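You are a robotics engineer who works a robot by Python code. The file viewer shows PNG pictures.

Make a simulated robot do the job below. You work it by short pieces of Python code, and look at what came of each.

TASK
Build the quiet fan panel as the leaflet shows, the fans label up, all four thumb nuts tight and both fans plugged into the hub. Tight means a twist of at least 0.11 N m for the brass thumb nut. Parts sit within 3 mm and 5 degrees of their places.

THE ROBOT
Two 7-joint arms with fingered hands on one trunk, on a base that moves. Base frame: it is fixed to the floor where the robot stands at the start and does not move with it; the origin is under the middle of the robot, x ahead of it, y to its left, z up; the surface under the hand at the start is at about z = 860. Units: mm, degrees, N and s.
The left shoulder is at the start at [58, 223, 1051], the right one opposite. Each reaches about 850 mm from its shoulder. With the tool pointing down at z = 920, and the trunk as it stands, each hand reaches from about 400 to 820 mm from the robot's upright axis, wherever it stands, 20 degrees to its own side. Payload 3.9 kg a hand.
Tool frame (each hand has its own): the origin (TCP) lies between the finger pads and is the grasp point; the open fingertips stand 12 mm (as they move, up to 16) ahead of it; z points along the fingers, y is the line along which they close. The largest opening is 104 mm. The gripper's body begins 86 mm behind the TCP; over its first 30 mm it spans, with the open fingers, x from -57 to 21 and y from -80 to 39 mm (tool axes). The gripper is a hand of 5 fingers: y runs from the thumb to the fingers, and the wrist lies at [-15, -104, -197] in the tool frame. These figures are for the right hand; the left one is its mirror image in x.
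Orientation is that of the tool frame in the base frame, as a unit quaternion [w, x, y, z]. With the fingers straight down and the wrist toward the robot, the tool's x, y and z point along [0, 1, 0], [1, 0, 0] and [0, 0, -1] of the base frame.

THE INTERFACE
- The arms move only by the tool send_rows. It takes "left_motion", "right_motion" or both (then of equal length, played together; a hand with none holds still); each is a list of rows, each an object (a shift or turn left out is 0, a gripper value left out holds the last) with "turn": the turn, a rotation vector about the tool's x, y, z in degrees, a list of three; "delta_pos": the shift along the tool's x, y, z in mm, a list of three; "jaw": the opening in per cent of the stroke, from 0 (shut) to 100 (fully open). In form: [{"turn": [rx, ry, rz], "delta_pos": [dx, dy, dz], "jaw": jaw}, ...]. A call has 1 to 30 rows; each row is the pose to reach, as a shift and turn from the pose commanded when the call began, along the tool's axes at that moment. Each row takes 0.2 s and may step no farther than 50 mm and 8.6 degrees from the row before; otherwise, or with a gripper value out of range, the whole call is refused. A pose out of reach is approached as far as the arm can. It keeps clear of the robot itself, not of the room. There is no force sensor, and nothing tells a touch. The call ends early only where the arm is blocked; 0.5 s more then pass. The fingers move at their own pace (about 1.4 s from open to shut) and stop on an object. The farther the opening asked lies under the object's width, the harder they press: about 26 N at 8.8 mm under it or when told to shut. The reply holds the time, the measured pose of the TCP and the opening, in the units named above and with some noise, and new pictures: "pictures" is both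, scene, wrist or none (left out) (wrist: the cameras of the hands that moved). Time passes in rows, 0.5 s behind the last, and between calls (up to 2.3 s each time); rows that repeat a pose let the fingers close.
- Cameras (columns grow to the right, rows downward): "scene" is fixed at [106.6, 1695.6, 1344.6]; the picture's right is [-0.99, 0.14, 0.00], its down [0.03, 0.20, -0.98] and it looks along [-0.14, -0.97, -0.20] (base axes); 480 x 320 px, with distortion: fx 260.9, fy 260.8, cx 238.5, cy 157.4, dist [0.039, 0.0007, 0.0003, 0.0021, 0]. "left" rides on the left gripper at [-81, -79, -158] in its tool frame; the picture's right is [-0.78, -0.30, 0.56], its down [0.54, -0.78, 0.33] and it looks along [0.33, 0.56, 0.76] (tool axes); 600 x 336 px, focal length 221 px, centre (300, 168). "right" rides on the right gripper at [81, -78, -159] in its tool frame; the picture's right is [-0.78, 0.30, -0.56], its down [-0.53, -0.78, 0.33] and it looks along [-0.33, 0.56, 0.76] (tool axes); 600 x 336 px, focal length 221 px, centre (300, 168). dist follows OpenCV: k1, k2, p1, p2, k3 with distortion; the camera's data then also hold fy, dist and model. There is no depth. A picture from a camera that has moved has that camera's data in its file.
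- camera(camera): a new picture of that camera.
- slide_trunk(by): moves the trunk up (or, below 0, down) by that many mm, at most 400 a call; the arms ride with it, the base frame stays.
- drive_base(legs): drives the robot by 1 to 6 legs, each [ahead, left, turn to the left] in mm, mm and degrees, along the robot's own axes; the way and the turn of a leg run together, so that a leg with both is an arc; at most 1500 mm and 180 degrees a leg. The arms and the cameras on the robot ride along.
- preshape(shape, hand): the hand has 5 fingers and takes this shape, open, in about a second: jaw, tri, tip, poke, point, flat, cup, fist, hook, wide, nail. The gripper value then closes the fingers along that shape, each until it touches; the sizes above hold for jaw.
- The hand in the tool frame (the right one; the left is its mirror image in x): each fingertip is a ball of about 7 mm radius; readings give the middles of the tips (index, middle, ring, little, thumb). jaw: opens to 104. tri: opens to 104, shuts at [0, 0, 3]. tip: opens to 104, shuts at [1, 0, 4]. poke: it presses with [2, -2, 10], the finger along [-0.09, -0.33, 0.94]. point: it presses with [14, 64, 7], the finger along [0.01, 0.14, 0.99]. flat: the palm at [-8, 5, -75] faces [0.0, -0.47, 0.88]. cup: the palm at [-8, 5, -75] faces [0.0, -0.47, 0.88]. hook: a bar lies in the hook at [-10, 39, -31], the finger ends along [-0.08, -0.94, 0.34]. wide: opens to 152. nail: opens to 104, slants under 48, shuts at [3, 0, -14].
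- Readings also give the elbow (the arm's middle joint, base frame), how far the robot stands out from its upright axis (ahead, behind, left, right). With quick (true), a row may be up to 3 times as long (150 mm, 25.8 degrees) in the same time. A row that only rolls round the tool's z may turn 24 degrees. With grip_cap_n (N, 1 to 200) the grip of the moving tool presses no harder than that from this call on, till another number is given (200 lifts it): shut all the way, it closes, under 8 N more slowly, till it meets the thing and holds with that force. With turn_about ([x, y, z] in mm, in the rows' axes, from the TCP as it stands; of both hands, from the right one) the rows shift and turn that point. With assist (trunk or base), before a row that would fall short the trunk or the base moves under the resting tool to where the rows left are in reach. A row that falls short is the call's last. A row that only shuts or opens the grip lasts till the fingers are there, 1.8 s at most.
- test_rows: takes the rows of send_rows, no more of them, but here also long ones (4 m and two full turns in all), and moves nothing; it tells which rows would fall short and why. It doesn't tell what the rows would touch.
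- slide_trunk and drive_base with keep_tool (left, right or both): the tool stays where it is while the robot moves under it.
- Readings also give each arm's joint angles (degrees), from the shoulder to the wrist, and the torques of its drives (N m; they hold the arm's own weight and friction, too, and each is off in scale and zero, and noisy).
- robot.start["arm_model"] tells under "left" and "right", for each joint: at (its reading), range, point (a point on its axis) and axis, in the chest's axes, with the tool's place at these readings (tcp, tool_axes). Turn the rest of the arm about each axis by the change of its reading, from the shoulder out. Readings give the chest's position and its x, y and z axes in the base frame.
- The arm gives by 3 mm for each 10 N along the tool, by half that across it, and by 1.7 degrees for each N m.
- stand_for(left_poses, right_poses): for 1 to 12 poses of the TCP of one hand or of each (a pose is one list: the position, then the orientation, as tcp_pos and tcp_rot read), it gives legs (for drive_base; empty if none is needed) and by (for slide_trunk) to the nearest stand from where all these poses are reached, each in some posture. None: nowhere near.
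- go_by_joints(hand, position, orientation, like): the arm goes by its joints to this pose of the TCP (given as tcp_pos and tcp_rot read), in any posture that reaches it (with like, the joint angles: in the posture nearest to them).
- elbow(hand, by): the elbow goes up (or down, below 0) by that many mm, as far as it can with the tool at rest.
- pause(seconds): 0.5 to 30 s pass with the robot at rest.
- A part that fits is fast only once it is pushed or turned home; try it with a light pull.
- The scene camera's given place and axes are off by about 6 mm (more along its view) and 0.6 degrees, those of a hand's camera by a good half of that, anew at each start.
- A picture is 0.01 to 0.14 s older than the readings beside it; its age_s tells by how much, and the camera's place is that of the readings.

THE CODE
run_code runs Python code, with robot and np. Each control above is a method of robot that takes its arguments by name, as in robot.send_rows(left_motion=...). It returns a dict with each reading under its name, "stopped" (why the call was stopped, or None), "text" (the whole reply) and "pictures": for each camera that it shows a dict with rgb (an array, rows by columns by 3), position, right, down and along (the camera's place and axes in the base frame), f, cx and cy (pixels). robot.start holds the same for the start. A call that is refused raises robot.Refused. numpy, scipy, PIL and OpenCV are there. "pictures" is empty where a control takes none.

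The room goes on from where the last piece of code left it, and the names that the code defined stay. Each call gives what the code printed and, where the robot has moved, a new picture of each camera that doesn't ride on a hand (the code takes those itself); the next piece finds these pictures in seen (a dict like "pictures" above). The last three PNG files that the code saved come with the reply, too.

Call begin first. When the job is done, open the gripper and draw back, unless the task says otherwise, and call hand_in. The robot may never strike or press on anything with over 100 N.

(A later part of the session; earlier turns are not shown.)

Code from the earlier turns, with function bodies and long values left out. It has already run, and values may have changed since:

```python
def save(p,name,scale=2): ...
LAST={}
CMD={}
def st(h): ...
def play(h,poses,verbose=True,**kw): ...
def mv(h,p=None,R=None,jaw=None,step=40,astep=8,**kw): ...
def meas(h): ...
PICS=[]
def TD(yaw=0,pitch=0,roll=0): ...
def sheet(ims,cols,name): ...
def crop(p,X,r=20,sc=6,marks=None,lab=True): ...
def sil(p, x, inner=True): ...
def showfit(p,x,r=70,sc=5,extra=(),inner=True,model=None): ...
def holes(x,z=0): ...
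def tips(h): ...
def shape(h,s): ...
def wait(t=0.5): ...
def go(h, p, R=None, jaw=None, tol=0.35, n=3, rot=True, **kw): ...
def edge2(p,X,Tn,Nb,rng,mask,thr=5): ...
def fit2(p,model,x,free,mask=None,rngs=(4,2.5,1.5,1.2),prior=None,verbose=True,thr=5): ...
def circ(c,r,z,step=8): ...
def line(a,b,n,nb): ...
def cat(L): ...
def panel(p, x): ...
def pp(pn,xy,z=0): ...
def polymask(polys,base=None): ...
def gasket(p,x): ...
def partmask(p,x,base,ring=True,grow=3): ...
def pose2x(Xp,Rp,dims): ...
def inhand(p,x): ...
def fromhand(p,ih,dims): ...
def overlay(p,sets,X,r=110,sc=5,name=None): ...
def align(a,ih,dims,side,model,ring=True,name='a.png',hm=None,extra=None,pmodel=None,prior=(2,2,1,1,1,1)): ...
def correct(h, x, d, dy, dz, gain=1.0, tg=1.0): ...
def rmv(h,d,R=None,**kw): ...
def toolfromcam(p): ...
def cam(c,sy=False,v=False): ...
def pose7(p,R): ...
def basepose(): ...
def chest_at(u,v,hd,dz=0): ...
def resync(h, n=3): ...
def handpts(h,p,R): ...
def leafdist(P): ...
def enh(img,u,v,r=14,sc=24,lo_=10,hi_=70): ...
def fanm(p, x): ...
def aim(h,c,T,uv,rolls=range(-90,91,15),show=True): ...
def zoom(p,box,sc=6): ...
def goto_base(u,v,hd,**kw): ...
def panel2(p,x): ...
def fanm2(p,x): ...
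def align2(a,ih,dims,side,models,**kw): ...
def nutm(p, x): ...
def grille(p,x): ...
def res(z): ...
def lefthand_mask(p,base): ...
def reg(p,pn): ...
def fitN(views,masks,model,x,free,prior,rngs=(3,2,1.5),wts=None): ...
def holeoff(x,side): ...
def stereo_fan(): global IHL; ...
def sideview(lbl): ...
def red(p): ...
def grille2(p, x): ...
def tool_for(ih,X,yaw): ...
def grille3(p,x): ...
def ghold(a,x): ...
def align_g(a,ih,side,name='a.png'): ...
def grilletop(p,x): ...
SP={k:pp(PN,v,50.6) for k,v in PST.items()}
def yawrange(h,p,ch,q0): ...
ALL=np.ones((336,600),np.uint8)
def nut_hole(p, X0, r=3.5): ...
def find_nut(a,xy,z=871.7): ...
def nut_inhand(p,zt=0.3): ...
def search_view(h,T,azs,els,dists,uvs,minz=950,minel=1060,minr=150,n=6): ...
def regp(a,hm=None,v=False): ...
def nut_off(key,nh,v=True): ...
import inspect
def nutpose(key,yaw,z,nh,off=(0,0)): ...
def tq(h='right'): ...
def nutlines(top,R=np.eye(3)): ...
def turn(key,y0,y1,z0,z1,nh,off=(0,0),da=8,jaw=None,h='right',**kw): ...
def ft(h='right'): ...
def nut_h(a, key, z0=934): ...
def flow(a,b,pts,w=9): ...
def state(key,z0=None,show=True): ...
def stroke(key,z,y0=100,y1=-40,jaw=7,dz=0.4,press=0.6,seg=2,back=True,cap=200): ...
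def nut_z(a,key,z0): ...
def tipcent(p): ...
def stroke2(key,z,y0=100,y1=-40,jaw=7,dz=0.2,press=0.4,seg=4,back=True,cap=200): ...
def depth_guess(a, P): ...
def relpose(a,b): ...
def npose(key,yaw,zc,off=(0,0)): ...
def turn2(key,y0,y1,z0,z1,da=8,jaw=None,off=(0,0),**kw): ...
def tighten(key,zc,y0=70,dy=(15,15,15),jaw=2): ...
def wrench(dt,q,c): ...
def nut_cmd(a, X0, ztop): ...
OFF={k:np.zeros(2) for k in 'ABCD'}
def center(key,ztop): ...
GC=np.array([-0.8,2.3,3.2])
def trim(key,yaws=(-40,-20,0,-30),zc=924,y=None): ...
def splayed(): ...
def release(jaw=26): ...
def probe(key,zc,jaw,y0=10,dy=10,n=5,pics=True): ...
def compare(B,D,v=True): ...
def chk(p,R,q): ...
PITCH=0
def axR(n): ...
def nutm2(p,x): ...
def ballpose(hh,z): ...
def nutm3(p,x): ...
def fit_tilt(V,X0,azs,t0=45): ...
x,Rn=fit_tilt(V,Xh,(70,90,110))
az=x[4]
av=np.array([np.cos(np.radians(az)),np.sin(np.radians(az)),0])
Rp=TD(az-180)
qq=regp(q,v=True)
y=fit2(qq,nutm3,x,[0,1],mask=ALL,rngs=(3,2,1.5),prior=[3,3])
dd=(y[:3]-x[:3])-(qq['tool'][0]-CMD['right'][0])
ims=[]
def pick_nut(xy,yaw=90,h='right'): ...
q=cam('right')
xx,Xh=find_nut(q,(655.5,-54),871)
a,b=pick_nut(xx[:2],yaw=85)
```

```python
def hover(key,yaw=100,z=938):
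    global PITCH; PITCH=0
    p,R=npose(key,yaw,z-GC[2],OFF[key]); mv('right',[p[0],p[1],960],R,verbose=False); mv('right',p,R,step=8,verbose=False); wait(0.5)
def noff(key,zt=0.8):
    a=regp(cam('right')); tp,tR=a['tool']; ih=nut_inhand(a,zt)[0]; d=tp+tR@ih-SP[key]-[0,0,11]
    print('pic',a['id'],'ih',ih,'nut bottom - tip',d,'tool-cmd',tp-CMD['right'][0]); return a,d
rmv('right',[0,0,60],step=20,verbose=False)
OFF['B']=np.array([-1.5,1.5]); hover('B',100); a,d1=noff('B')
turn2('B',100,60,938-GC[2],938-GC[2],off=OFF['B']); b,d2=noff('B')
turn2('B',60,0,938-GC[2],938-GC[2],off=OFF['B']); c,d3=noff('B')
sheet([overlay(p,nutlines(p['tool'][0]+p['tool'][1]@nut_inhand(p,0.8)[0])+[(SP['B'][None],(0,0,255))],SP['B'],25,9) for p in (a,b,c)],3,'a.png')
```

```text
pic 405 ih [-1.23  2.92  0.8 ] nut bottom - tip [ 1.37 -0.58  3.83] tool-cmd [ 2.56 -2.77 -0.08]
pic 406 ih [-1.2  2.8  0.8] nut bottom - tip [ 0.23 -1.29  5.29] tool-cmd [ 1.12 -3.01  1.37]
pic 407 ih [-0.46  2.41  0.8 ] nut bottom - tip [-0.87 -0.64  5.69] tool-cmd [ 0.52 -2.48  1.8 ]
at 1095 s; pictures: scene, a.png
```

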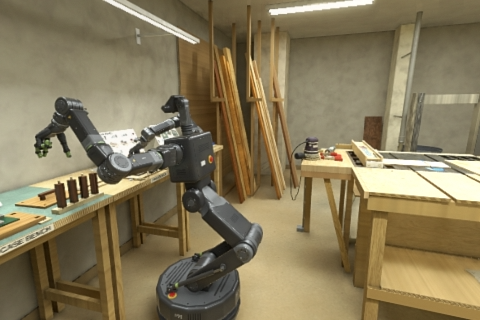

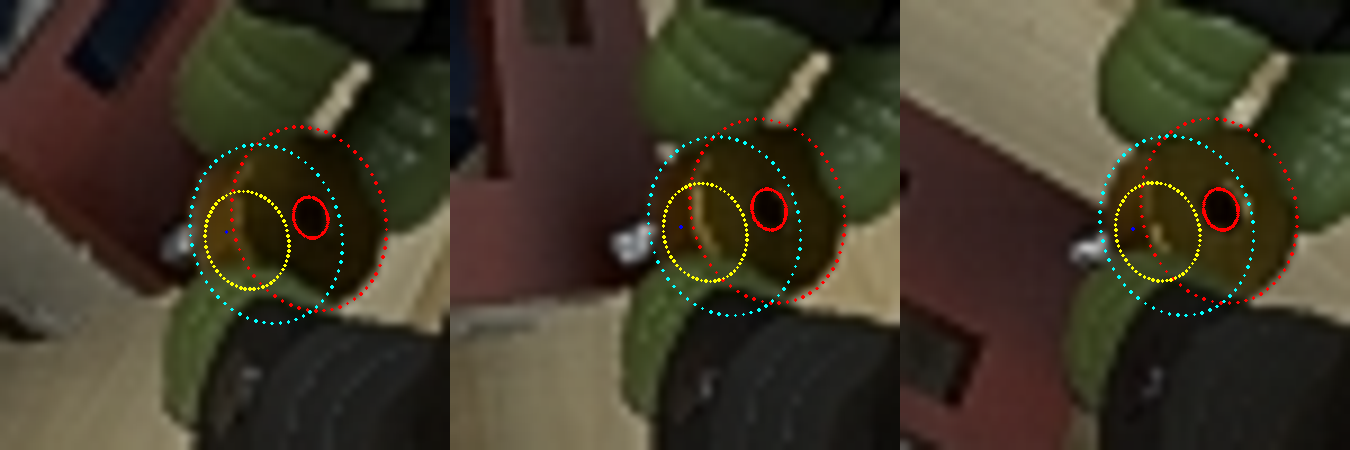

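```python
def noff(key,zt=0.8,zc=0.5):
    a=regp(cam('right')); tp,tR=a['tool']; ih=nut_inhand(a,zt)[0]; d=tp+tR@ih-SP[key]-[0,0,11]
    r=a['position']-SP[key]; r/=r[2]; e=(tp-CMD['right'][0])[2]-zc; d2=d-r*e*0.7
    print('pic',a['id'],'cmdz %.1f'%CMD['right'][0][2],'ih',ih[:2],'nut-tip',d,'corrected',d2,'tool-cmd',tp-CMD['right'][0],'ft',ft()); return a,d2
OFF['B']+=[-1.0,1.0]
turn2('B',0,105,938-GC[2],938-GC[2],off=OFF['B']); turn2('B',105,100,938-GC[2],937-GC[2],off=OFF['B']); a,d=noff('B'); ims=[crop(a,SP['B'],25,8)]
if np.hypot(*d[:2])<0.7:
    for z in (934.5,932.5,930.5):
        mv('right',*npose('B',100,z-GC[2],OFF['B']),step=1,verbose=False); a,d=noff('B'); ims.append(crop(a,SP['B'],25,8))
        if abs(nut_inhand(a,0.8)[0][:2]-[-1.1,2.7]).max()>1.6: break
sheet(ims,4,'a.png')
```

```text
pic 408 cmdz 937.0 ih [-0.68  2.59] nut-tip [0.07 0.45 4.13] corrected [0.26 0.71 3.62] tool-cmd [ 2.73 -2.32  1.24] ft [  9.3  11.9   2.4  -8.4  11.7   2.9   0.1 -13.1   1.5]
at 1099 s; pictures: scene, a.png
```

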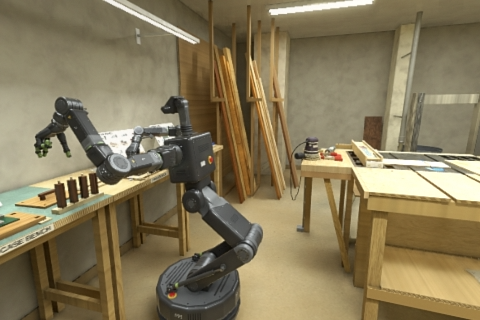

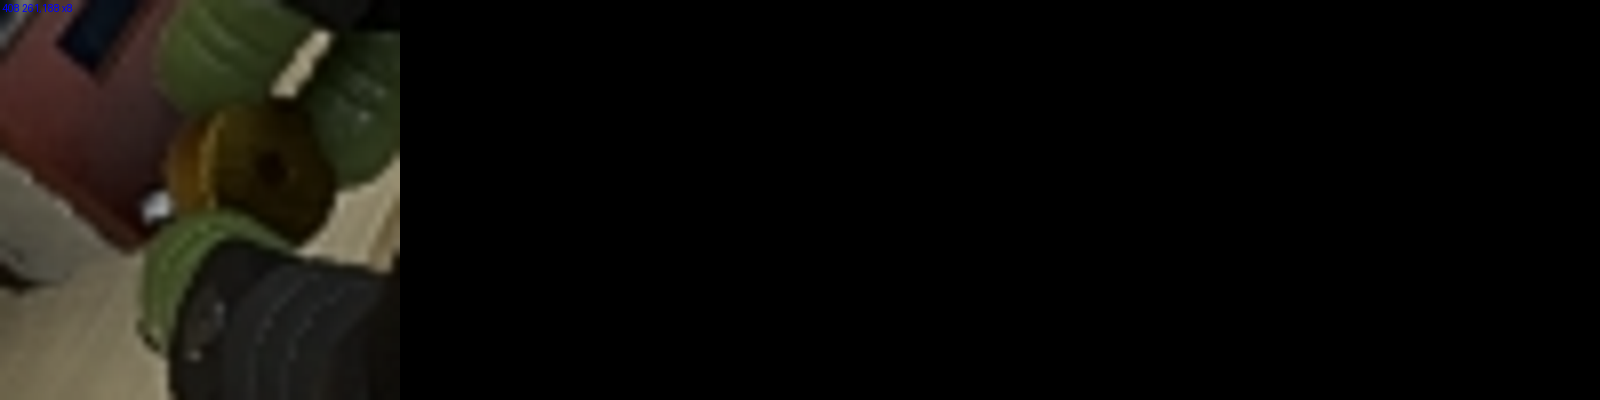

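```python
OFF['B']+=[-0.2,-0.45]; ims=[]
for z in (934.5,932.5,930.5):
    mv('right',*npose('B',100,z-GC[2],OFF['B']),step=1,verbose=False); a,d=noff('B'); ims.append(crop(a,SP['B'],25,8))
    if abs(nut_inhand(a,0.8)[0][:2]-[-1.1,2.7]).max()>1.6: break
sheet(ims,3,'a.png')
```

```text
pic 409 cmdz 934.5 ih [-0.76  2.61] nut-tip [-0.56 -0.21  1.1 ] corrected [-0.51 -0.14  0.96] tool-cmd [ 2.24 -2.56  0.71] ft [  9.3  11.9   2.4  -8.4  11.7   2.9   0.1 -13.1   1.5]
pic 410 cmdz 932.5 ih [-0.95  2.66] nut-tip [ 0.22 -0.17  0.25] corrected [ 0.58  0.32 -0.7 ] tool-cmd [ 2.84 -2.6   1.86] ft [  9.3  11.9   2.4  -8.4  11.7   2.9   0.1 -13.1   1.5]
pic 411 cmdz 930.5 ih [-1.04  2.59] nut-tip [ 0.02  0.26 -2.78] corrected [ 0.11  0.38 -3.01] tool-cmd [ 2.53 -2.12  0.83] ft [  9.3  11.9   2.4  -8.4  11.7   2.9   0.1 -13.1   1.5]
at 1102 s; pictures: scene, a.png
```

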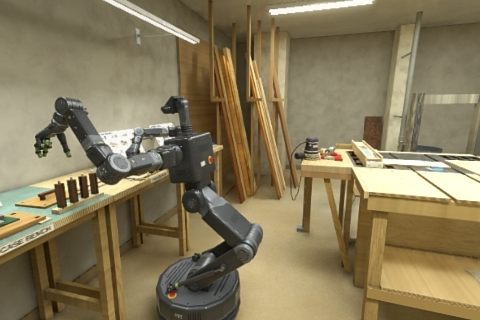

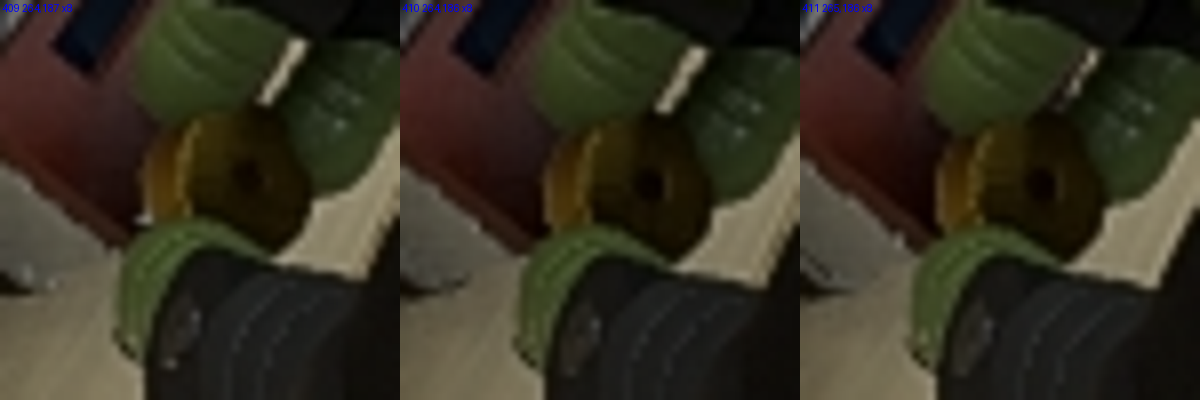

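```python
OT={}
def offat(key,yaw):
    T=np.array(OT[key]); T=T[np.argsort(T[:,0])]; return np.array([np.interp(yaw,T[:,0],T[:,1]),np.interp(yaw,T[:,0],T[:,2])])
def npose(key,yaw,zc,off=None):
    if off is None: off=offat(key,yaw)
    R=TD(yaw,PITCH); return np.array([SP[key][0]+off[0],SP[key][1]+off[1],zc])-R@GC,R
def turn2(key,y0,y1,z0,z1,da=8,jaw=None,off=None,**kw):
    n=max(1,int(np.ceil(abs(y1-y0)/da))); P=[]
    for i in range(1,n+1):
        t=i/n; p,R=npose(key,y0+(y1-y0)*t,z0+(z1-z0)*t,off); P.append((p,R,jaw))
    return play('right',P,verbose=False,**kw)
ZB=0.6  # true height minus commanded
def backmap(key,ys,z,ztop,update=True):
    # z: commanded TCP height; goes through the yaws with open fingers
    T=[];H=[]; y=ys[0]; mv('right',*npose(key,y,z-GC[2]),verbose=False)
    for y1 in ys:
        if y1!=y: turn2(key,y,y1,z-GC[2],z-GC[2]); y=y1
        a=cam('right'); X=nut_cmd(a,SP[key][:2]+offat(key,y),ztop-ZB); T.append([y,*(X[:2]-SP[key][:2])]); q=regp(a); H.append(nut_z(q,key,ztop))
    if update: OT[key]=[[t[0],*(0.5*np.array(t[1:])+0.5*offat(key,t[0]))] for t in T]
    print('centres',np.round(T,1).tolist(),'heights',np.round(H,1),'median %.2f'%np.median(H),'t',LAST['time_s']); return np.median(H),a
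OT['B']=[[0,-1.2,2.75],[100,*OFF['B']]]
for z in (928.5,926.3):
    mv('right',*npose('B',100,z-GC[2]),step=1,verbose=False); a,d=noff('B')
turn2('B',100,-30,926.3-GC[2],926-GC[2]); a,d=noff('B'); i0=crop(a,SP['B'],25,8)
release(); h,a=backmap('B',(-30,20,70,120),927,926.2)
sheet([i0,crop(a,SP['B'],25,8)],2,'a.png')
```

```text
pic 412 cmdz 928.5 ih [-1.02  2.77] nut-tip [-0.09  0.13 -4.44] corrected [ 0.09  0.38 -4.91] tool-cmd [ 2.47 -2.42  1.17] ft [  9.3  11.9   2.4  -8.4  11.7   2.9  -0.3 -11.6   2.3]
pic 413 cmdz 926.3 ih [-1.    2.68] nut-tip [ 0.15  0.38 -7.03] corrected [ 0.22  0.48 -7.22] tool-cmd [ 2.72 -2.08  0.78] ft [  9.3  11.9   2.4  -8.4  11.7   2.9  -0.3 -11.6   2.3]
pic 414 cmdz 926.0 ih [-0.91  2.72] nut-tip [-0.12  0.17 -6.71] corrected [-0.03 -0.23 -7.33] tool-cmd [ 0.77 -2.26  1.39] ft [  7.8  11.4   3.8  -7.9  13.2   3.    0.7 -11.9   3.5]
centres [[-30.0, -0.6, 2.2], [20.0, -1.0, 2.7], [70.0, -2.1, 2.9], [120.0, -2.5, 1.5]] heights [926.4 926.9 926.5 925.8] median 926.44 t 1115.0
at 1115 s; pictures: scene, a.png
```

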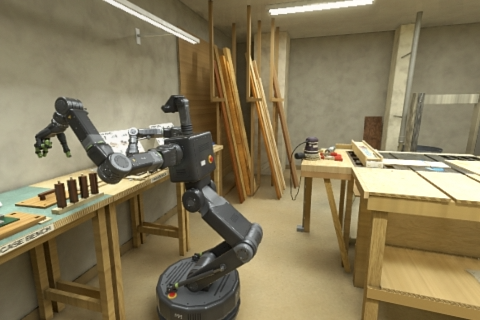

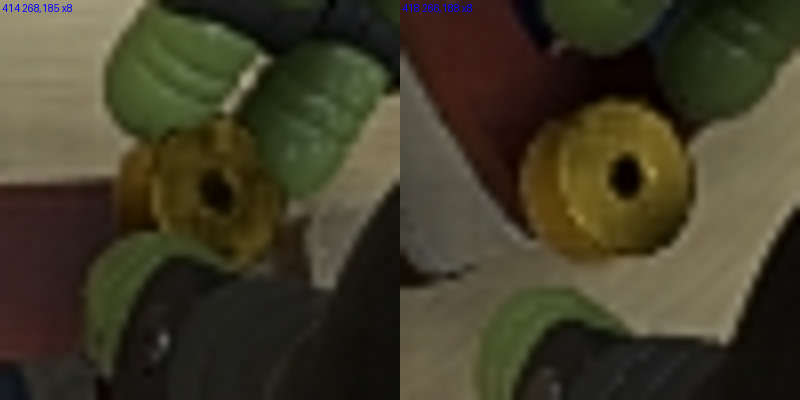

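```python
ZB=0.8
def rundown(key,top,n,ys=(-30,20,70,120),jaw=7):
    global PITCH; PITCH=0; ims=[]
    for i in range(n):
        z=max(top+0.1,924.8)-ZB
        mv('right',*npose(key,ys[-1],z+0.3-GC[2]),verbose=False)
        mv('right',jaw=jaw,grip_cap_n=200,verbose=False); wait(0.5); f0=ft()
        ym=(ys[0]+ys[-1])/2
        ok=turn2(key,ys[-1],ym,z-GC[2],z-0.1-GC[2]); f1=ft()
        if ok and not splayed(): ok=turn2(key,ym,ys[0],z-0.1-GC[2],z-0.2-GC[2])
        g=cam('right'); ims.append(zoom(g,(265,175,330,240),4)); print('ft',f0[[1,4,6,7]],f1[[1,4,6,7]],ft()[[1,4,6,7]])
        if not ok or not release(): print('stopped'); break
        h,a=backmap(key,ys,z+1.2,max(top-0.29,923.4)); top=max(0.5*h+0.5*(top-0.29),923.4)
    sheet(ims,5,'a.png'); return top
top=rundown('B',926.4,5); print(top)
```

```text
ft [ 11.3  12.7  -0.2 -12.3] [ 11.3  13.   -1.4 -11.4] [ 10.9  12.   -0.2 -12.1]
centres [[-30.0, -0.5, 1.4], [20.0, -1.4, 2.4], [70.0, -1.5, 2.5], [120.0, -2.6, 2.3]] heights [926.3 926.6 926.  925.8] median 926.16 t 1130.8
ft [ 10.1  12.7   0.1 -12. ] [ 10.9  12.7  -1.2 -12.4] [ 10.9  12.    0.3 -12. ]
centres [[-30.0, -0.0, 0.9], [20.0, -0.8, 2.2], [70.0, -1.4, 2.4], [120.0, -2.4, 2.8]] heights [926.2 926.4 925.9 925.1] median 926.03 t 1146.9
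ft [  9.6  12.8   0.3 -12.8] [  9.6  12.8  -1.4 -12.6] [ 10.1  12.8  -0.6 -12.5]
centres [[-30.0, -0.5, 0.7], [20.0, -0.7, 1.5], [70.0, -1.0, 2.3], [120.0, -2.1, 2.7]] heights [925.9 925.8 925.5 925.1] median 925.63 t 1162.7
ft [ 11.3  13.1   1.8 -10.2] [  9.8  14.    0.4 -10.2] [ 10.9  12.7   0.9 -11.3]
centres [[-30.0, 0.3, 0.7], [20.0, 0.4, 2.1], [70.0, 0.1, 2.6], [120.0, -1.9, 1.7]] heights [925.3 925.4 925.2 924.1] median 925.23 t 1178.0
ft [ 15.6  12.    1.2 -11.7] [ 9.5 13.   6.7 -4.8] [ 9.5 13.   6.7 -4.8]
splayed [ 8.4  9.5  3.6 -7.5 13.   5.8  6.7 -4.8  1. ] - lifting first
stopped
925.2867039747018
at 1186 s; pictures: scene, a.png
```

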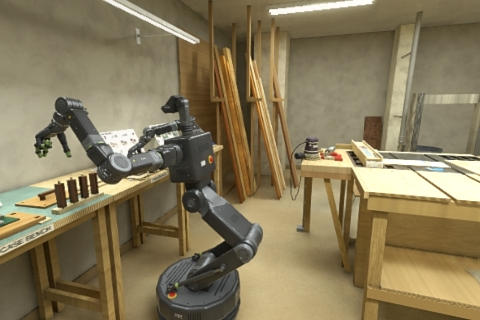

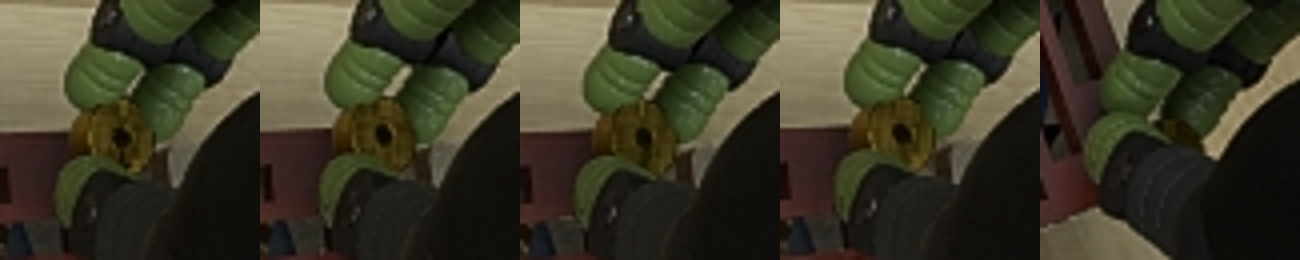

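```python
n=len(PICS); ids=sorted(PICS)[-22:] if isinstance(PICS,dict) else None
print(type(PICS),n)
for i in range(n-22,n):
    p=PICS[i]; q=regp(p); print(i,'reg',q['tool'][0],'raw',p['tool'][0],'read',p['toolread'][0],'yaw %.0f'%np.degrees(np.arctan2(q['tool'][1][1,1],q['tool'][1][0,1])))
a=cam('right',v=True); q=regp(a,v=True); print(q['tool'][0]-CMD['right'][0]); save(a,'a.png'); print(nut_z(q,'B',925))
```

```text
<class 'list'> 440
418 reg [569.59 105.48 928.16] raw [569.07 107.61 927.73] read [568.43 105.84 927.1 ] yaw 120
419 reg [567.71 110.31 926.61] raw [566.11 110.35 925.83] read [567.02 108.39 926.5 ] yaw -30
420 reg [567.42 110.76 927.8 ] raw [566.85 111.48 928.43] read [566.71 110.23 928.2 ] yaw -30
421 reg [566.77 108.41 928.93] raw [566.12 108.62 928.64] read [566.96 109.69 929.5 ] yaw 20
422 reg [567.17 106.12 927.64] raw [565.5  106.   926.74] read [565.42 107.09 927.6 ] yaw 70
423 reg [569.84 104.77 927.58] raw [567.98 106.58 927.6 ] read [568.15 105.49 926.6 ] yaw 120
424 reg [567.2  110.79 926.11] raw [566.79 109.88 925.47] read [568.   110.06 926.3 ] yaw -30
425 reg [567.31 110.69 927.44] raw [566.1  109.91 927.46] read [567.64 109.89 927.3 ] yaw -30
426 reg [566.57 108.24 927.92] raw [566.52 108.21 926.17] read [565.81 108.38 927.2 ] yaw 20
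427 reg [567.5  105.56 927.85] raw [566.97 106.8  927.03] read [566.23 107.25 926.4 ] yaw 70
428 reg [569.66 104.52 927.12] raw [569.04 105.63 926.54] read [568.39 104.5  925.9 ] yaw 120
429 reg [567.91 110.68 925.75] raw [568.3  110.57 924.92] read [568.36 108.35 927.1 ] yaw -30
430 reg [568.07 110.03 926.8 ] raw [567.83 109.69 925.68] read [568.81 108.56 926.1 ] yaw -30
431 reg [566.31 108.89 927.84] raw [567.   108.79 927.28] read [566.49 108.8  927.5 ] yaw 20
432 reg [567.21 106.24 927.27] raw [567.02 106.4  927.89] read [566.87 106.11 926.7 ] yaw 70
433 reg [569.43 105.37 926.43] raw [569.01 106.67 926.21] read [568.6 105.7 926.1] yaw 120
434 reg [566.91 110.42 925.73] raw [567.86 109.93 925.6 ] read [568.1  108.67 925.7 ] yaw -30
435 reg [567.22 109.56 926.06] raw [566.62 109.47 925.43] read [568.82 108.79 926.2 ] yaw -30
436 reg [565.66 107.69 927.  ] raw [565.61 107.22 927.06] read [566.55 107.73 925.6 ] yaw 20
437 reg [566.79 106.33 926.11] raw [567.3  106.3  925.48] read [566.69 106.25 925.7 ] yaw 70
438 reg [569.59 105.93 926.29] raw [569.15 107.15 925.11] read [568.61 107.81 925.9 ] yaw 120
439 reg [565.11 111.59 926.59] raw [566.1  111.4  924.93] read [565.24 112.19 926.  ] yaw 45
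pic 440 tool [568.17 107.61 938.87] -cmd [ 1.37 -1.52  0.38] [-0.05  0.09  0.02]
fit [529.67  82.97 871.82   0.28   0.     0.    42.85 -89.15  89.15 159.25   2.  ] n 79 med 0.07 sd [0.06 0.11 0.14 0.04]
[ 0.01 -1.5   0.26]
925.4217673111144
at 1186 s; pictures: a.png
```

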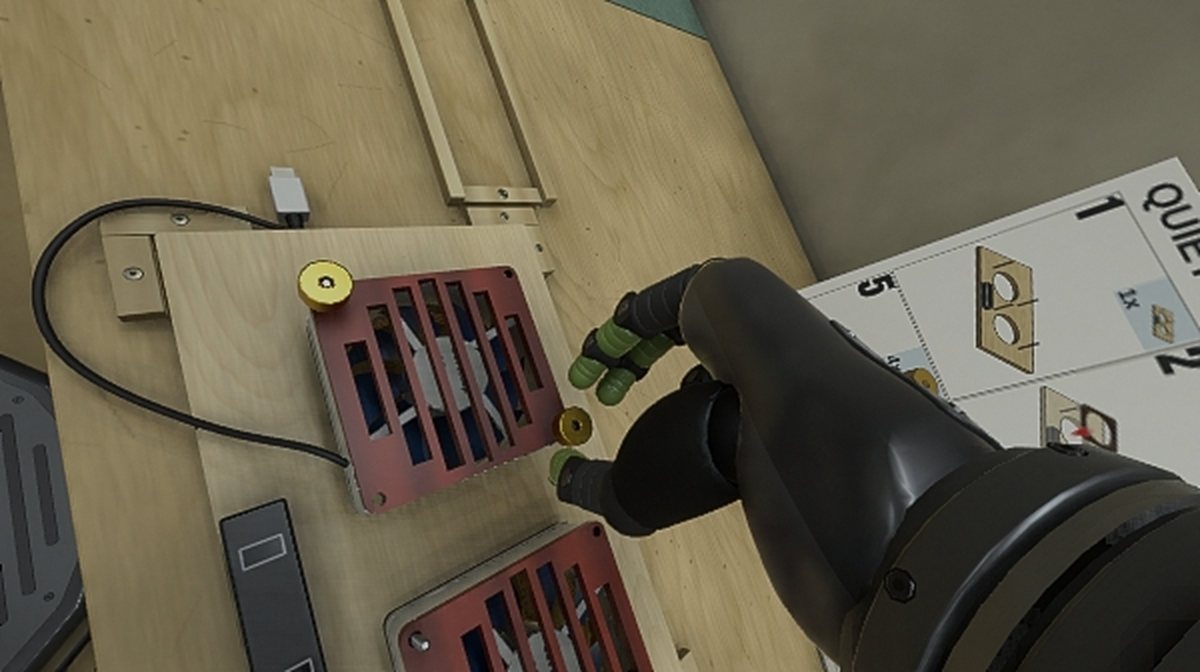

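```python
ZB=0.3
def backmap(key,ys,zc,ztop,update=True):
    global ZB
    T=[];H=[];Z=[]; y=ys[0]; mv('right',*npose(key,y,zc),verbose=False)
    for y1 in ys:
        if y1!=y: turn2(key,y,y1,zc,zc); y=y1
        a=cam('right'); X=nut_cmd(a,SP[key][:2]+offat(key,y),ztop-ZB); T.append([y,*(X[:2]-SP[key][:2])]); q=regp(a); H.append(nut_z(q,key,ztop)); Z.append(0.5*(q['tool'][0][2]+a['tool'][0][2])-CMD['right'][0][2])
    if update: OT[key]=[[t[0],*(0.5*np.array(t[1:])+0.5*offat(key,t[0]))] for t in T]; ZB=0.7*ZB+0.3*np.median(Z)
    print('centres',np.round(T,1).tolist(),'heights',np.round(H,1),'mean %.2f'%np.mean(H),'Z',np.round(Z,1),'ZB %.2f'%ZB,'t',LAST['time_s']); return np.mean(H),a
def rundown(key,top,n,ys,jaw=7,pitch=8,zmin=921.6):
    global PITCH; PITCH=pitch; ims=[]; dz=0.7*(ys[-1]-ys[0])/360
    for i in range(n):
        z=max(top-3.1,zmin)-ZB
        mv('right',*npose(key,ys[-1],z+0.2),verbose=False)
        mv('right',jaw=jaw,grip_cap_n=200,verbose=False); wait(0.5); f0=ft()
        ym=(ys[0]+ys[-1])/2
        ok=turn2(key,ys[-1],ym,z,z); f1=ft()
        if ok and not splayed(): ok=turn2(key,ym,ys[0],z,z)
        g=cam('right'); ims.append(zoom(g,(265,175,330,240),4)); print('ft',f0[[1,4,6,7]],f1[[1,4,6,7]],ft()[[1,4,6,7]])
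        if not ok or not release(): print('stopped'); break
        h,a=backmap(key,ys,z+1.5,max(top-dz,923.4)); top=max(0.4*h+0.6*(top-dz),923.4)
    sheet(ims,5,'a.png'); return top
PITCH=8; mv('right',*npose('B',45,930),verbose=False)
h,a=backmap('B',(45,90,135),924,925.2); h,a=backmap('B',(135,90,45),924,925.2); h,a=backmap('B',(45,90,135),924,925.2)
top=rundown('B',925.2,5,(45,90,135)); print(top)
```

```text
centres [[45.0, 0.3, 1.3], [90.0, -0.6, 0.7], [135.0, -1.5, 0.4]] heights [925.3 924.9 927.6] mean 925.92 Z [0.4 0.1 0.3] ZB 0.29 t 1190.4
centres [[135.0, -1.3, 0.6], [90.0, -1.5, 1.2], [45.0, 1.4, 1.8]] heights [925.1 924.5 925.2] mean 924.92 Z [ 0.5 -0.7  0.2] ZB 0.25 t 1194.4
centres [[45.0, 1.2, 0.9], [90.0, -1.3, 1.7], [135.0, -2.1, -0.0]] heights [925.3 924.9 920.8] mean 923.65 Z [0.  0.1 1. ] ZB 0.21 t 1197.9
ft [ 10.5  11.6   0.3 -13.4] [ 10.7  11.4  -0.6 -12.1] [ 10.7  11.4  -0.6 -12.1]
centres [[45.0, 0.0, 2.5], [90.0, -0.5, 1.7], [135.0, -1.6, 1.0]] heights [925.3 924.9 921.1] mean 923.75 Z [-0.1  0.4  0.5] ZB 0.28 t 1211.5
ft [ 10.4  14.7   0.1 -11.2] [  9.5  12.9  -1.6 -12.1] [  9.4  14.4  -1.6 -12.1]
centres [[45.0, 1.0, 2.9], [90.0, -0.8, 2.7], [135.0, -1.6, 2.4]] heights [924.8 924.7 921.2] mean 923.58 Z [-0.   0.1 -0.4] ZB 0.19 t 1223.4
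ft [ 11.3  13.9   1.4 -11.1] [  9.8  13.6   0.1 -12.2] [  9.8  13.6  -0.7 -12.4]
centres [[45.0, 1.5, 2.9], [90.0, -0.2, 3.3], [135.0, -1.4, 2.7]] heights [924.8 924.7 924.9] mean 924.78 Z [0.1 0.  0.8] ZB 0.17 t 1234.7
ft [ 10.7  12.4  -0.7 -13.4] [ 11.1  12.2  -0.7 -13.4] [ 11.9  12.2  -1.4 -13.5]
centres [[45.0, 1.4, 2.6], [90.0, -1.0, 2.4], [135.0, -2.0, 1.6]] heights [924.5 924.2 923.9] mean 924.19 Z [-0.6  0.8  1. ] ZB 0.35 t 1248.1
ft [  8.8  14.3  -0.4 -11.9] [  9.9  12.4  -0.6 -13.3] [  9.9  13.8  -0.6 -13.3]
centres [[45.0, 0.9, 3.0], [90.0, -0.8, 2.7], [135.0, -1.4, 2.7]] heights [924.4 924.2 920.7] mean 923.10 Z [ 0.8  0.2 -0.1] ZB 0.31 t 1261.6
923.6021925485984
at 1262 s; pictures: scene, a.png
```

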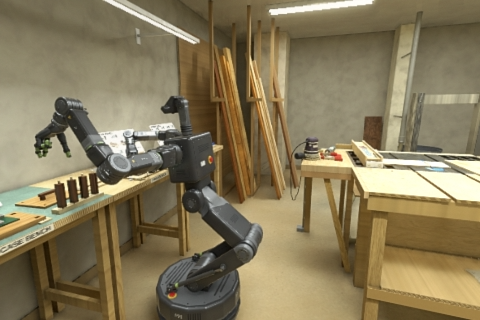

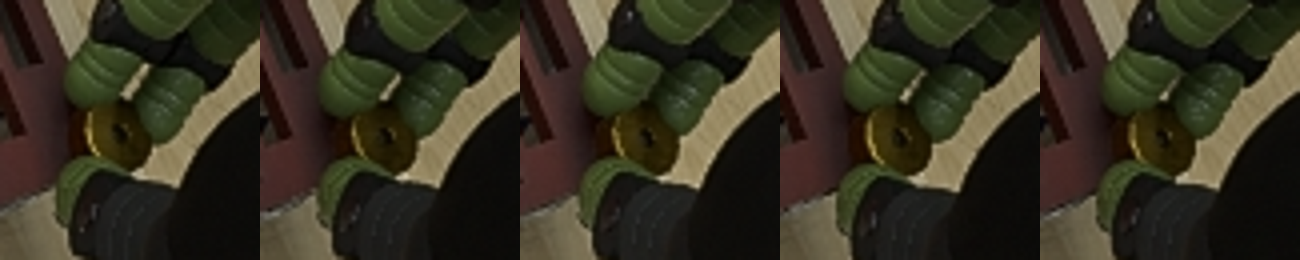

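```python
src=inspect.getsource(backmap).replace("return np.mean(H),a","return np.median([h for h,y in zip(H,ys) if y<125]),a"); exec(src)
top=rundown('B',924.3,6,(45,90,135)); print(top)
```

```text
ft [ 10.1  13.5   0.1 -11.8] [  8.9  13.2  -0.9 -11.1] [  8.9  12.8  -1.9 -11.6]
centres [[45.0, 0.6, 2.6], [90.0, -1.2, 3.0], [135.0, -1.7, 2.2]] heights [924.4 924.4 920.4] mean 923.08 Z [-0.   0.6 -0.6] ZB 0.21 t 1273.2
ft [  9.7  14.2   1.1 -10.7] [  8.8  13.8  -1.6 -12.4] [  8.5  13.1  -1.6 -12.6]
centres [[45.0, 0.5, 2.5], [90.0, -1.4, 2.2], [135.0, -1.2, 2.2]] heights [924.2 923.9 924.4] mean 924.15 Z [0.2 1.2 0.5] ZB 0.31 t 1284.8
ft [ 10.9  12.2   0.  -13.7] [  8.7  12.6  -2.1 -13.4] [  8.7  11.8   0.3 -13.2]
centres [[45.0, 0.2, 2.9], [90.0, -0.7, 3.1], [135.0, -1.2, 2.4]] heights [924.1 923.8 924.2] mean 924.03 Z [0.8 0.  0.4] ZB 0.33 t 1296.5
ft [ 11.3  13.4   0.8 -12.7] [  8.3  13.4  -1.1 -11.8] [  7.8  13.9   1.6 -10.6]
centres [[45.0, 0.6, 3.0], [90.0, -1.0, 3.0], [135.0, -1.7, 2.0]] heights [924.2 923.9 920.3] mean 922.81 Z [0.5 0.3 0.2] ZB 0.33 t 1308.7
ft [ 12.5  13.7   0.5 -12. ] [ 11.   12.   -4.  -10.2] [ 11.   13.1   3.1 -10.7]
centres [[45.0, 1.2, 2.8], [90.0, -0.8, 2.9], [135.0, -1.3, 1.3]] heights [924.  924.1 919.2] mean 922.45 Z [-0.7 -0.4  0.8] ZB 0.11 t 1320.4
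ft [ 10.4  13.1   1.1 -12.4] [  9.6  13.1  -0.8 -13. ] [  8.5  13.1   0.7 -12.9]
centres [[45.0, 0.8, 2.8], [90.0, -1.5, 2.7], [135.0, -2.0, 2.1]] heights [924.2 923.4 920.8] mean 922.80 Z [-0.1  0.7  0.3] ZB 0.17 t 1332.0
923.7262749116812
at 1332 s; pictures: scene, a.png
```

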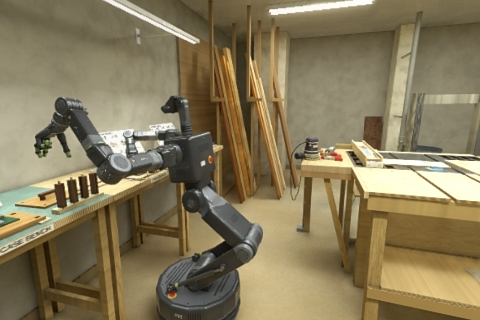

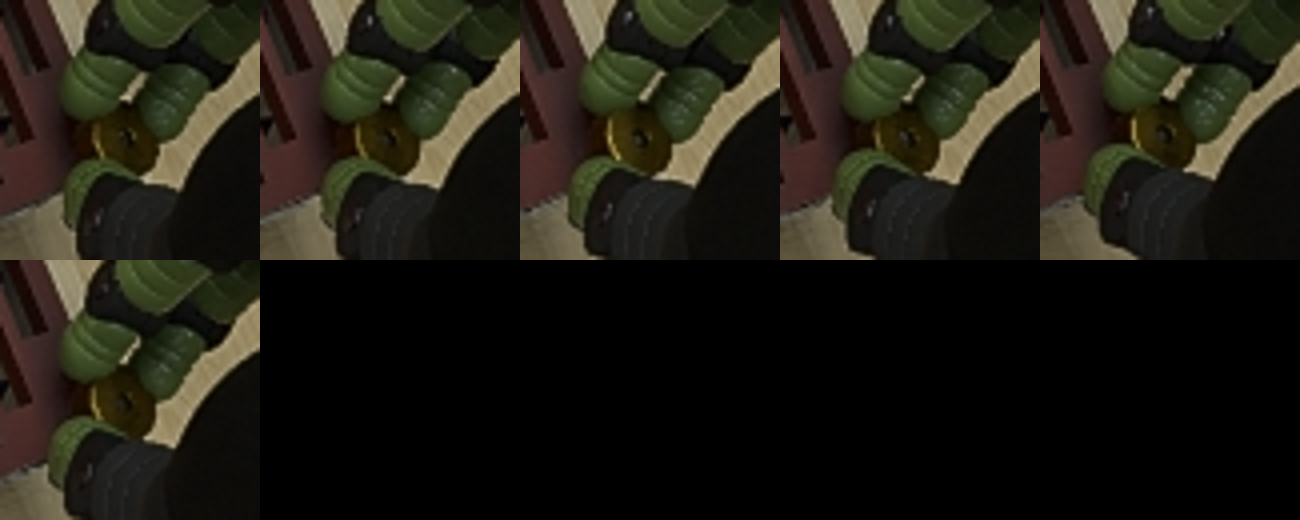

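```python
def probe(key,zc,jaw,y0,dy=10,n=5,pics=True):
    mv('right',*npose(key,y0,zc),verbose=False)
    if jaw is not None: mv('right',jaw=7,grip_cap_n=200,verbose=False)
    D=[]; y=y0
    for i in range(n):
        turn2(key,y,y-dy,zc,zc,da=5,jaw=jaw); y-=dy; D.append(dict(y=y,tq=tq(),q=LAST['right_joint angles'],ft=ft(),pic=cam('right') if pics else None))
        if jaw is not None and splayed(): break
    up=0 if jaw is None or release() else 14
    turn2(key,y,y0,zc+1+up,zc+1+up)
    return D
PITCH=10; backmap('B',(135,110,85),922,923.8); backmap('B',(85,110,135),922,923.8)
B=probe('B',920.4,None,135); DS=[]
for j in (2,1):
    D=probe('B',920.4,j,135); compare(B,D); DS+=D
    if len(D)<5: break
sheet([zoom(d['pic'],(265,175,330,240),4) for d in DS],5,'a.png')
```

```text
centres [[135.0, -2.4, 2.9], [110.0, -1.7, 3.6], [85.0, -0.7, 3.6]] heights [923.2 924.2 923.7] mean 923.72 Z [ 0.4 -0.3 -0.6] ZB 0.03 t 1335.3
centres [[85.0, -0.7, 3.5], [110.0, -1.7, 2.1], [135.0, -2.2, 1.7]] heights [923.8 923.8 921.3] mean 922.98 Z [-0.5  1.2  0.1] ZB 0.06 t 1338.2
125 W [-2.82  2.61 -1.31 -0.   -0.04  0.05] shift [ 1.54 -0.04 -0.31] turn [ 0.2   0.02 -0.12] ft [  8.5   8.8   3.1 -10.2  13.9   4.7  -0.3 -12.    1.5]
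115 W [-3.15  2.64 -0.48 -0.05  0.   -0.09] shift [ 0.95  0.63 -0.46] turn [-0.35 -0.16  0.2 ] ft [  8.4   7.9   2.9  -8.2  13.8   4.8  -0.7 -12.3   2. ]
105 W [-3.88  4.68  0.47  0.01 -0.06  0.11] shift [ 1.49 -0.56 -0.29] turn [ 0.03  0.37 -0.12] ft [  9.5   7.7   3.2 -11.3  11.8   4.3  -3.  -11.7   2.2]
95 W [-0.58  2.87 -0.13  0.01 -0.02  0.1 ] shift [0.52 0.59 0.25] turn [-0.3   0.07 -0.05] ft [  8.8   8.8   3.7  -8.   12.7   3.7  -3.  -12.3   2.2]
85 W [ 0.09  2.76  1.21  0.01 -0.01  0.14] shift [ 0.71 -0.33 -0.04] turn [ 0.15  0.07 -0.29] ft [  8.8   8.8   3.7  -8.9  12.3   3.7  -1.4 -11.8   2.1]
twist by torque, by lag [0.06 0.05]
splayed [  7.3   1.5   1.1 -11.2  13.8   4.9  -1.6  -8.3   1. ] - lifting first
125 W [-2.31  2.23  1.26  0.02 -0.05  0.15] shift [ 1.7   0.16 -0.55] turn [-0.09  0.04  0.13] ft [  8.4   8.5   3.   -7.2  13.3   4.1   2.9 -10.    1.7]
115 W [-2.23  5.09 -0.17  0.06 -0.04  0.03] shift [ 1.53 -1.12 -0.15] turn [-0.23 -0.17  0.14] ft [  8.4   5.1   2.7 -10.8  13.5   3.9   0.3  -8.7   0.7]
105 W [-7.21  6.07  0.45 -0.06 -0.05  0.07] shift [ 3.1  -1.99 -0.39] turn [-0.17  0.23 -0.11] ft [ 7.6  3.2  1.1 -6.1 16.1  5.4 -2.8 -9.7  1.1]
95 W [-7.03  5.94 -1.29 -0.   -0.03  0.17] shift [ 3.57 -2.14  0.3 ] turn [-0.08  0.07 -0.22] ft [  7.3   1.5   1.1 -11.2  13.8   4.9  -1.6  -8.3   1. ]
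twist by torque, by lag [0.09 0.04]
at 1367 s; pictures: scene, a.png
```

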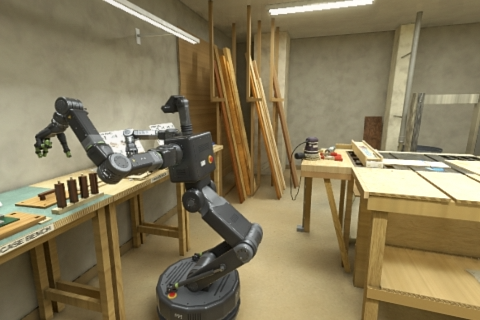

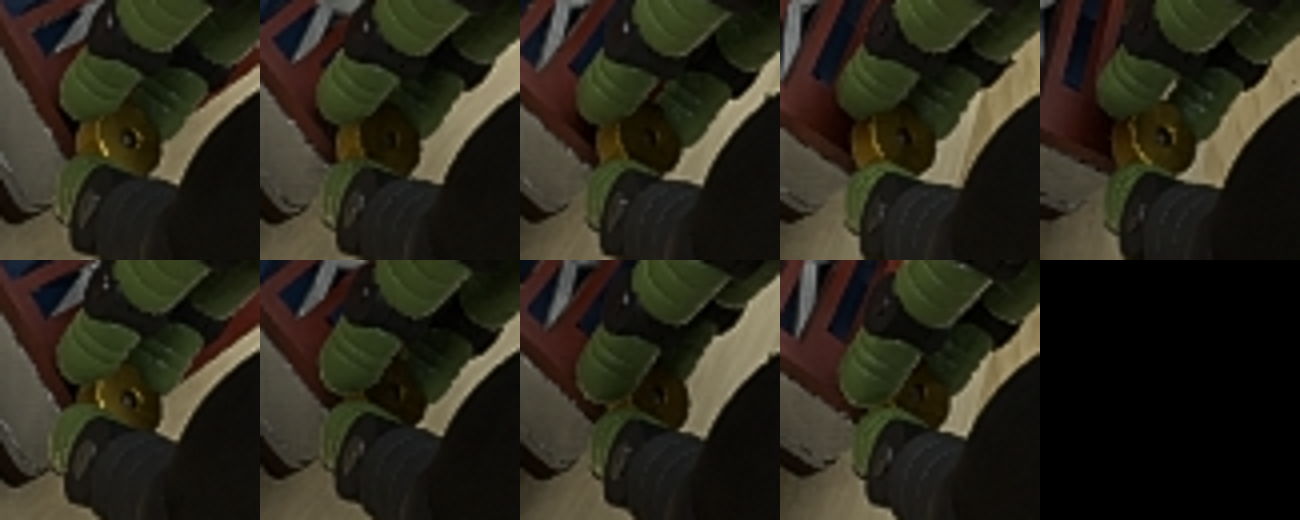

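```python
GC=np.array([0.9,2.5,3.2])
mv('right',*npose('B',135,923),step=5,verbose=False); backmap('B',(135,110,85),922,923.8); backmap('B',(85,110,135),922,923.8)
B=probe('B',920.4,None,135); DS=[]
for j in (2,1):
    D=probe('B',920.4,j,135); compare(B,D); DS+=D
    if len(D)<5: break
sheet([zoom(d['pic'],(265,175,330,240),4) for d in DS],5,'a.png')
```

```text
centres [[135.0, -1.9, -0.6], [110.0, -2.2, 0.6], [85.0, -1.6, 1.7]] heights [925.1 923.7 923.4] mean 924.08 Z [-3.2  2.2  5.6] ZB 0.70 t 1371.4
centres [[85.0, -1.5, 1.5], [110.0, -1.9, 1.6], [135.0, -1.9, -0.3]] heights [924.5 921.5 925.7] mean 923.91 Z [ 5.2  1.9 -0.5] ZB 1.07 t 1374.4
splayed [  7.3   0.7   0.3 -10.8  13.4   3.4   5.9  -4.1   0.2] - lifting first
125 W [-0.08  2.67  2.23  0.03 -0.01  0.11] shift [-0.51 -1.   -1.13] turn [-0.09  0.04 -0.25] ft [  8.    8.9   2.3  -9.1  12.9   3.1  -1.8 -11.6   2.1]
115 W [ 0.19  1.86  1.51  0.02 -0.04 -0.06] shift [-0.63 -1.25 -1.21] turn [ 0.17 -0.08 -0.27] ft [  9.3   6.8   2.5  -5.7  12.9   3.3   1.1 -11.3   1.3]
105 W [-1.48  3.82  4.26 -0.04  0.06 -0.06] shift [ 0.53 -3.68 -1.07] turn [ 0.05 -0.24 -0.21] ft [  9.3   6.8   2.5 -15.   11.2   2.4  -1.2 -10.3   0.9]
95 W [-1.9   2.1   1.63 -0.04 -0.   -0.02] shift [-0.22 -1.65 -1.34] turn [ 0.03 -0.11 -0.14] ft [  9.    5.8   2.6  -5.4  14.7   4.1  -2.2 -11.7   2.3]
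85 W [-4.93  0.83  1.68 -0.01 -0.02  0.13] shift [ 3.12  0.05 -1.2 ] turn [ 0.27  0.04 -0.24] ft [  7.3   0.7   0.3 -10.8  13.4   3.4   5.9  -4.1   0.2]
twist by torque, by lag [-0.    0.11]
splayed [10.2  6.2  3.5 -9.8  5.7  1.9  8.1  4.6 -3.8] - lifting first
125 W [-4.24 -8.03 -0.41  0.    0.   -0.03] shift [-0.25  4.42 -0.39] turn [-0.58  0.19 -0.6 ] ft [10.2  6.2  3.5 -9.8  5.7  1.9  8.1  4.6 -3.8]
twist by torque, by lag [[np.float64(-0.02942605904481802), np.float64(0.36872673712390336)]]
at 1400 s; pictures: scene, a.png
```

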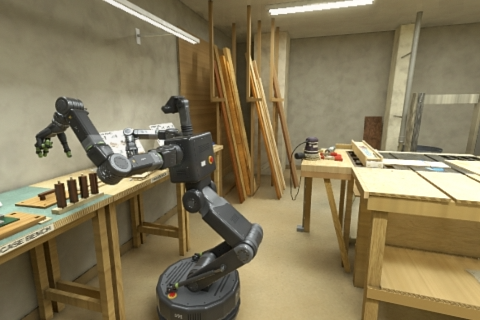

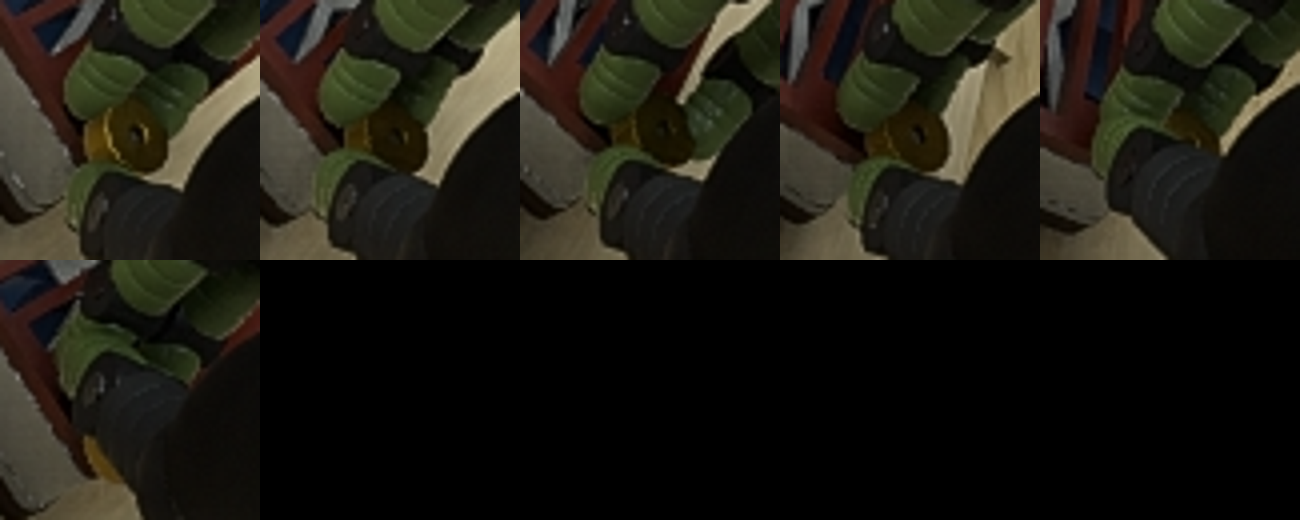

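```python
st('right'); print(CMD['right'][0],LAST['chest position'],LAST['trunk travel left (down, up)'],LAST['robot x, y, heading'])
n=len(PICS)
for i in range(n-34,n):
    p=PICS[i]; q=regp(p); R=p['tool'][1]; print(i,'reg',q['tool'][0],'raw',p['tool'][0],'read',p['toolread'][0],'yaw %.1f pitch %.1f roll %.1f'%(np.degrees(np.arctan2(R[1,1],R[0,1])),np.degrees(np.arcsin(R[2,1])),np.degrees(np.arcsin(R[2,0]))))
print([b['q'] for b in B])
a=cam('right',v=True); save(a,'a.png')
```

```text
right t 1399.6 pos [566.96 106.38 944.4 ] err [-3.29 -0.27  6.28] aerr [ 0.2   0.15 -0.23] gap 30.6 q [103.2, 25.6, -93.9, 53.6, 141.5, -103.6, -100.4]
[570.25 106.65 938.12] [155.6, 196.2, 1084.4] [-202.0, 189.0] [146.0, 196.7, -24.9]
497 reg [568.11 105.19 924.63] raw [569.46 106.84 923.78] read [566.81 105.53 924.6 ] yaw 85.0 pitch 10.1 roll -0.1
498 reg [569.26 105.01 925.98] raw [569.86 106.45 925.89] read [568.87 105.61 925.4 ] yaw 109.9 pitch 10.1 roll -0.1
499 reg [571.    97.05 925.03] raw [572.62 107.41 924.71] read [571.17 106.35 924.5 ] yaw 134.8 pitch 10.3 roll -0.0
500 reg [570.13  97.46 923.23] raw [570.02 105.48 922.98] read [569.8  105.27 923.  ] yaw 124.8 pitch 10.1 roll 0.3
501 reg [569.29  96.57 923.28] raw [570.1  103.79 923.49] read [568.5  103.56 923.5 ] yaw 114.9 pitch 9.9 roll 0.2
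502 reg [568.75 105.51 923.29] raw [569.25 105.88 921.95] read [569.05 105.92 923.3 ] yaw 104.8 pitch 9.9 roll -0.1
503 reg [568.7  104.4  923.84] raw [569.75 106.08 923.82] read [569.09 105.6  923.8 ] yaw 95.0 pitch 9.9 roll 0.1
504 reg [568.5  105.33 923.63] raw [569.55 107.21 924.36] read [568.32 106.79 922.9 ] yaw 84.9 pitch 10.0 roll 0.0
505 reg [568.95 103.3  923.68] raw [569.2  106.11 923.18] read [568.84 104.49 923.6 ] yaw 125.0 pitch 10.0 roll 0.2
506 reg [567.95  96.39 923.8 ] raw [568.   104.34 923.51] read [568.4  104.73 923.8 ] yaw 114.7 pitch 10.1 roll -0.0
507 reg [567.58 103.47 923.75] raw [568.22 105.37 923.8 ] read [567.91 105.05 924.  ] yaw 104.9 pitch 10.0 roll 0.3
508 reg [568.16 104.96 923.64] raw [568.49 106.13 923.31] read [568.47 104.32 925.  ] yaw 95.0 pitch 10.2 roll 0.2
509 reg [567.73 105.19 923.73] raw [569.83 106.83 923.66] read [568.26 104.55 925.  ] yaw 85.2 pitch 9.8 roll -0.0
510 reg [568.52 103.88 923.68] raw [568.01 104.78 923.65] read [568.31 104.91 923.9 ] yaw 124.8 pitch 10.2 roll 0.3
511 reg [568.21 101.86 923.28] raw [569.41 103.52 923.43] read [568.1  102.05 923.2 ] yaw 114.8 pitch 10.1 roll -0.0
512 reg [566.27 102.42 923.23] raw [567.82 103.35 922.19] read [565.54 103.51 923.4 ] yaw 104.9 pitch 10.1 roll 0.2
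513 reg [565.26 102.21 923.19] raw [566.13 104.12 922.52] read [565.62 103.1  924.1 ] yaw 95.2 pitch 9.9 roll 0.1
514 reg [567.47 101.16 919.38] raw [571.33 106.47 923.61] read [570.77 106.5  924.5 ] yaw 134.9 pitch 10.2 roll -0.0
515 reg [570.91 104.17 928.72] raw [571.59 106.25 925.14] read [571.02 105.73 924.9 ] yaw 109.7 pitch 10.1 roll 0.1
516 reg [568.61  96.65 935.9 ] raw [570.91 106.17 924.73] read [569.91 104.33 924.9 ] yaw 84.7 pitch 10.3 roll 0.3
517 reg [568.81  96.83 935.48] raw [571.09 106.28 924.4 ] read [570.09 104.41 924.6 ] yaw 84.8 pitch 10.2 roll 0.3
518 reg [571.32  80.45 929.86] raw [571.18 104.83 923.41] read [570.74 103.95 923.8 ] yaw 110.1 pitch 10.3 roll -0.0
519 reg [571.25 109.73 924.81] raw [572.12 105.93 923.63] read [571.88 104.59 924.2 ] yaw 134.8 pitch 10.2 roll 0.2
520 reg [566.82 100.31 919.01] raw [571.53 105.24 922.41] read [571.1  103.67 923.9 ] yaw 124.8 pitch 9.8 roll 0.1
521 reg [570.79  95.19 924.65] raw [571.16 106.19 922.5 ] read [571.29 104.2  923.4 ] yaw 114.9 pitch 10.1 roll 0.2
522 reg [569.31  85.97 927.77] raw [569.95 106.49 922.93] read [569.52 104.92 923.6 ] yaw 104.9 pitch 10.1 roll 0.0
523 reg [568.97  98.21 932.41] raw [570.81 104.48 924.59] read [569.52 104.92 924.7 ] yaw 94.8 pitch 10.1 roll 0.1
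524 reg [567.5   96.56 933.81] raw [570.32 105.91 922.36] read [569.39 104.97 924.3 ] yaw 84.6 pitch 10.1 roll 0.2
525 reg [568.43  97.28 920.43] raw [572.16 103.9  923.47] read [572.06 103.02 925.  ] yaw 125.1 pitch 10.0 roll 0.2
526 reg [571.78  86.61 928.87] raw [571.73 105.07 924.09] read [571.25 104.51 925.  ] yaw 115.3 pitch 9.9 roll 0.1
527 reg [568.49 104.13 924.82] raw [571.61 104.56 924.18] read [569.46 102.91 924.7 ] yaw 105.2 pitch 10.0 roll -0.1
528 reg [569.42  82.15 933.53] raw [570.07 105.48 925.34] read [569.18 103.99 925.3 ] yaw 95.1 pitch 9.9 roll -0.1
529 reg [564.03  98.56 933.66] raw [567.03 105.98 924.38] read [567.16 105.48 925.9 ] yaw 85.1 pitch 9.9 roll 0.0
530 reg [568.73 100.63 933.68] raw [568.75 108.46 923.97] read [566.69 107.68 924.9 ] yaw 125.4 pitch 10.6 roll 0.2
[[101.0, 30.6, -93.4, 60.3, 140.3, -94.1, -93.5], [101.5, 35.4, -94.3, 67.4, 140.8, -84.9, -85.6], [101.7, 40.1, -94.1, 74.7, 139.1, -75.7, -76.8], [104.7, 44.5, -97.3, 82.2, 138.2, -65.8, -68.0], [106.2, 48.2, -99.0, 89.1, 134.0, -56.8, -57.1]]
pic 531 tool [568.76 107.04 945.21] -cmd [-1.5   0.4   7.09] [ 0.28  0.07 -0.28]
at 1400 s; pictures: a.png
```

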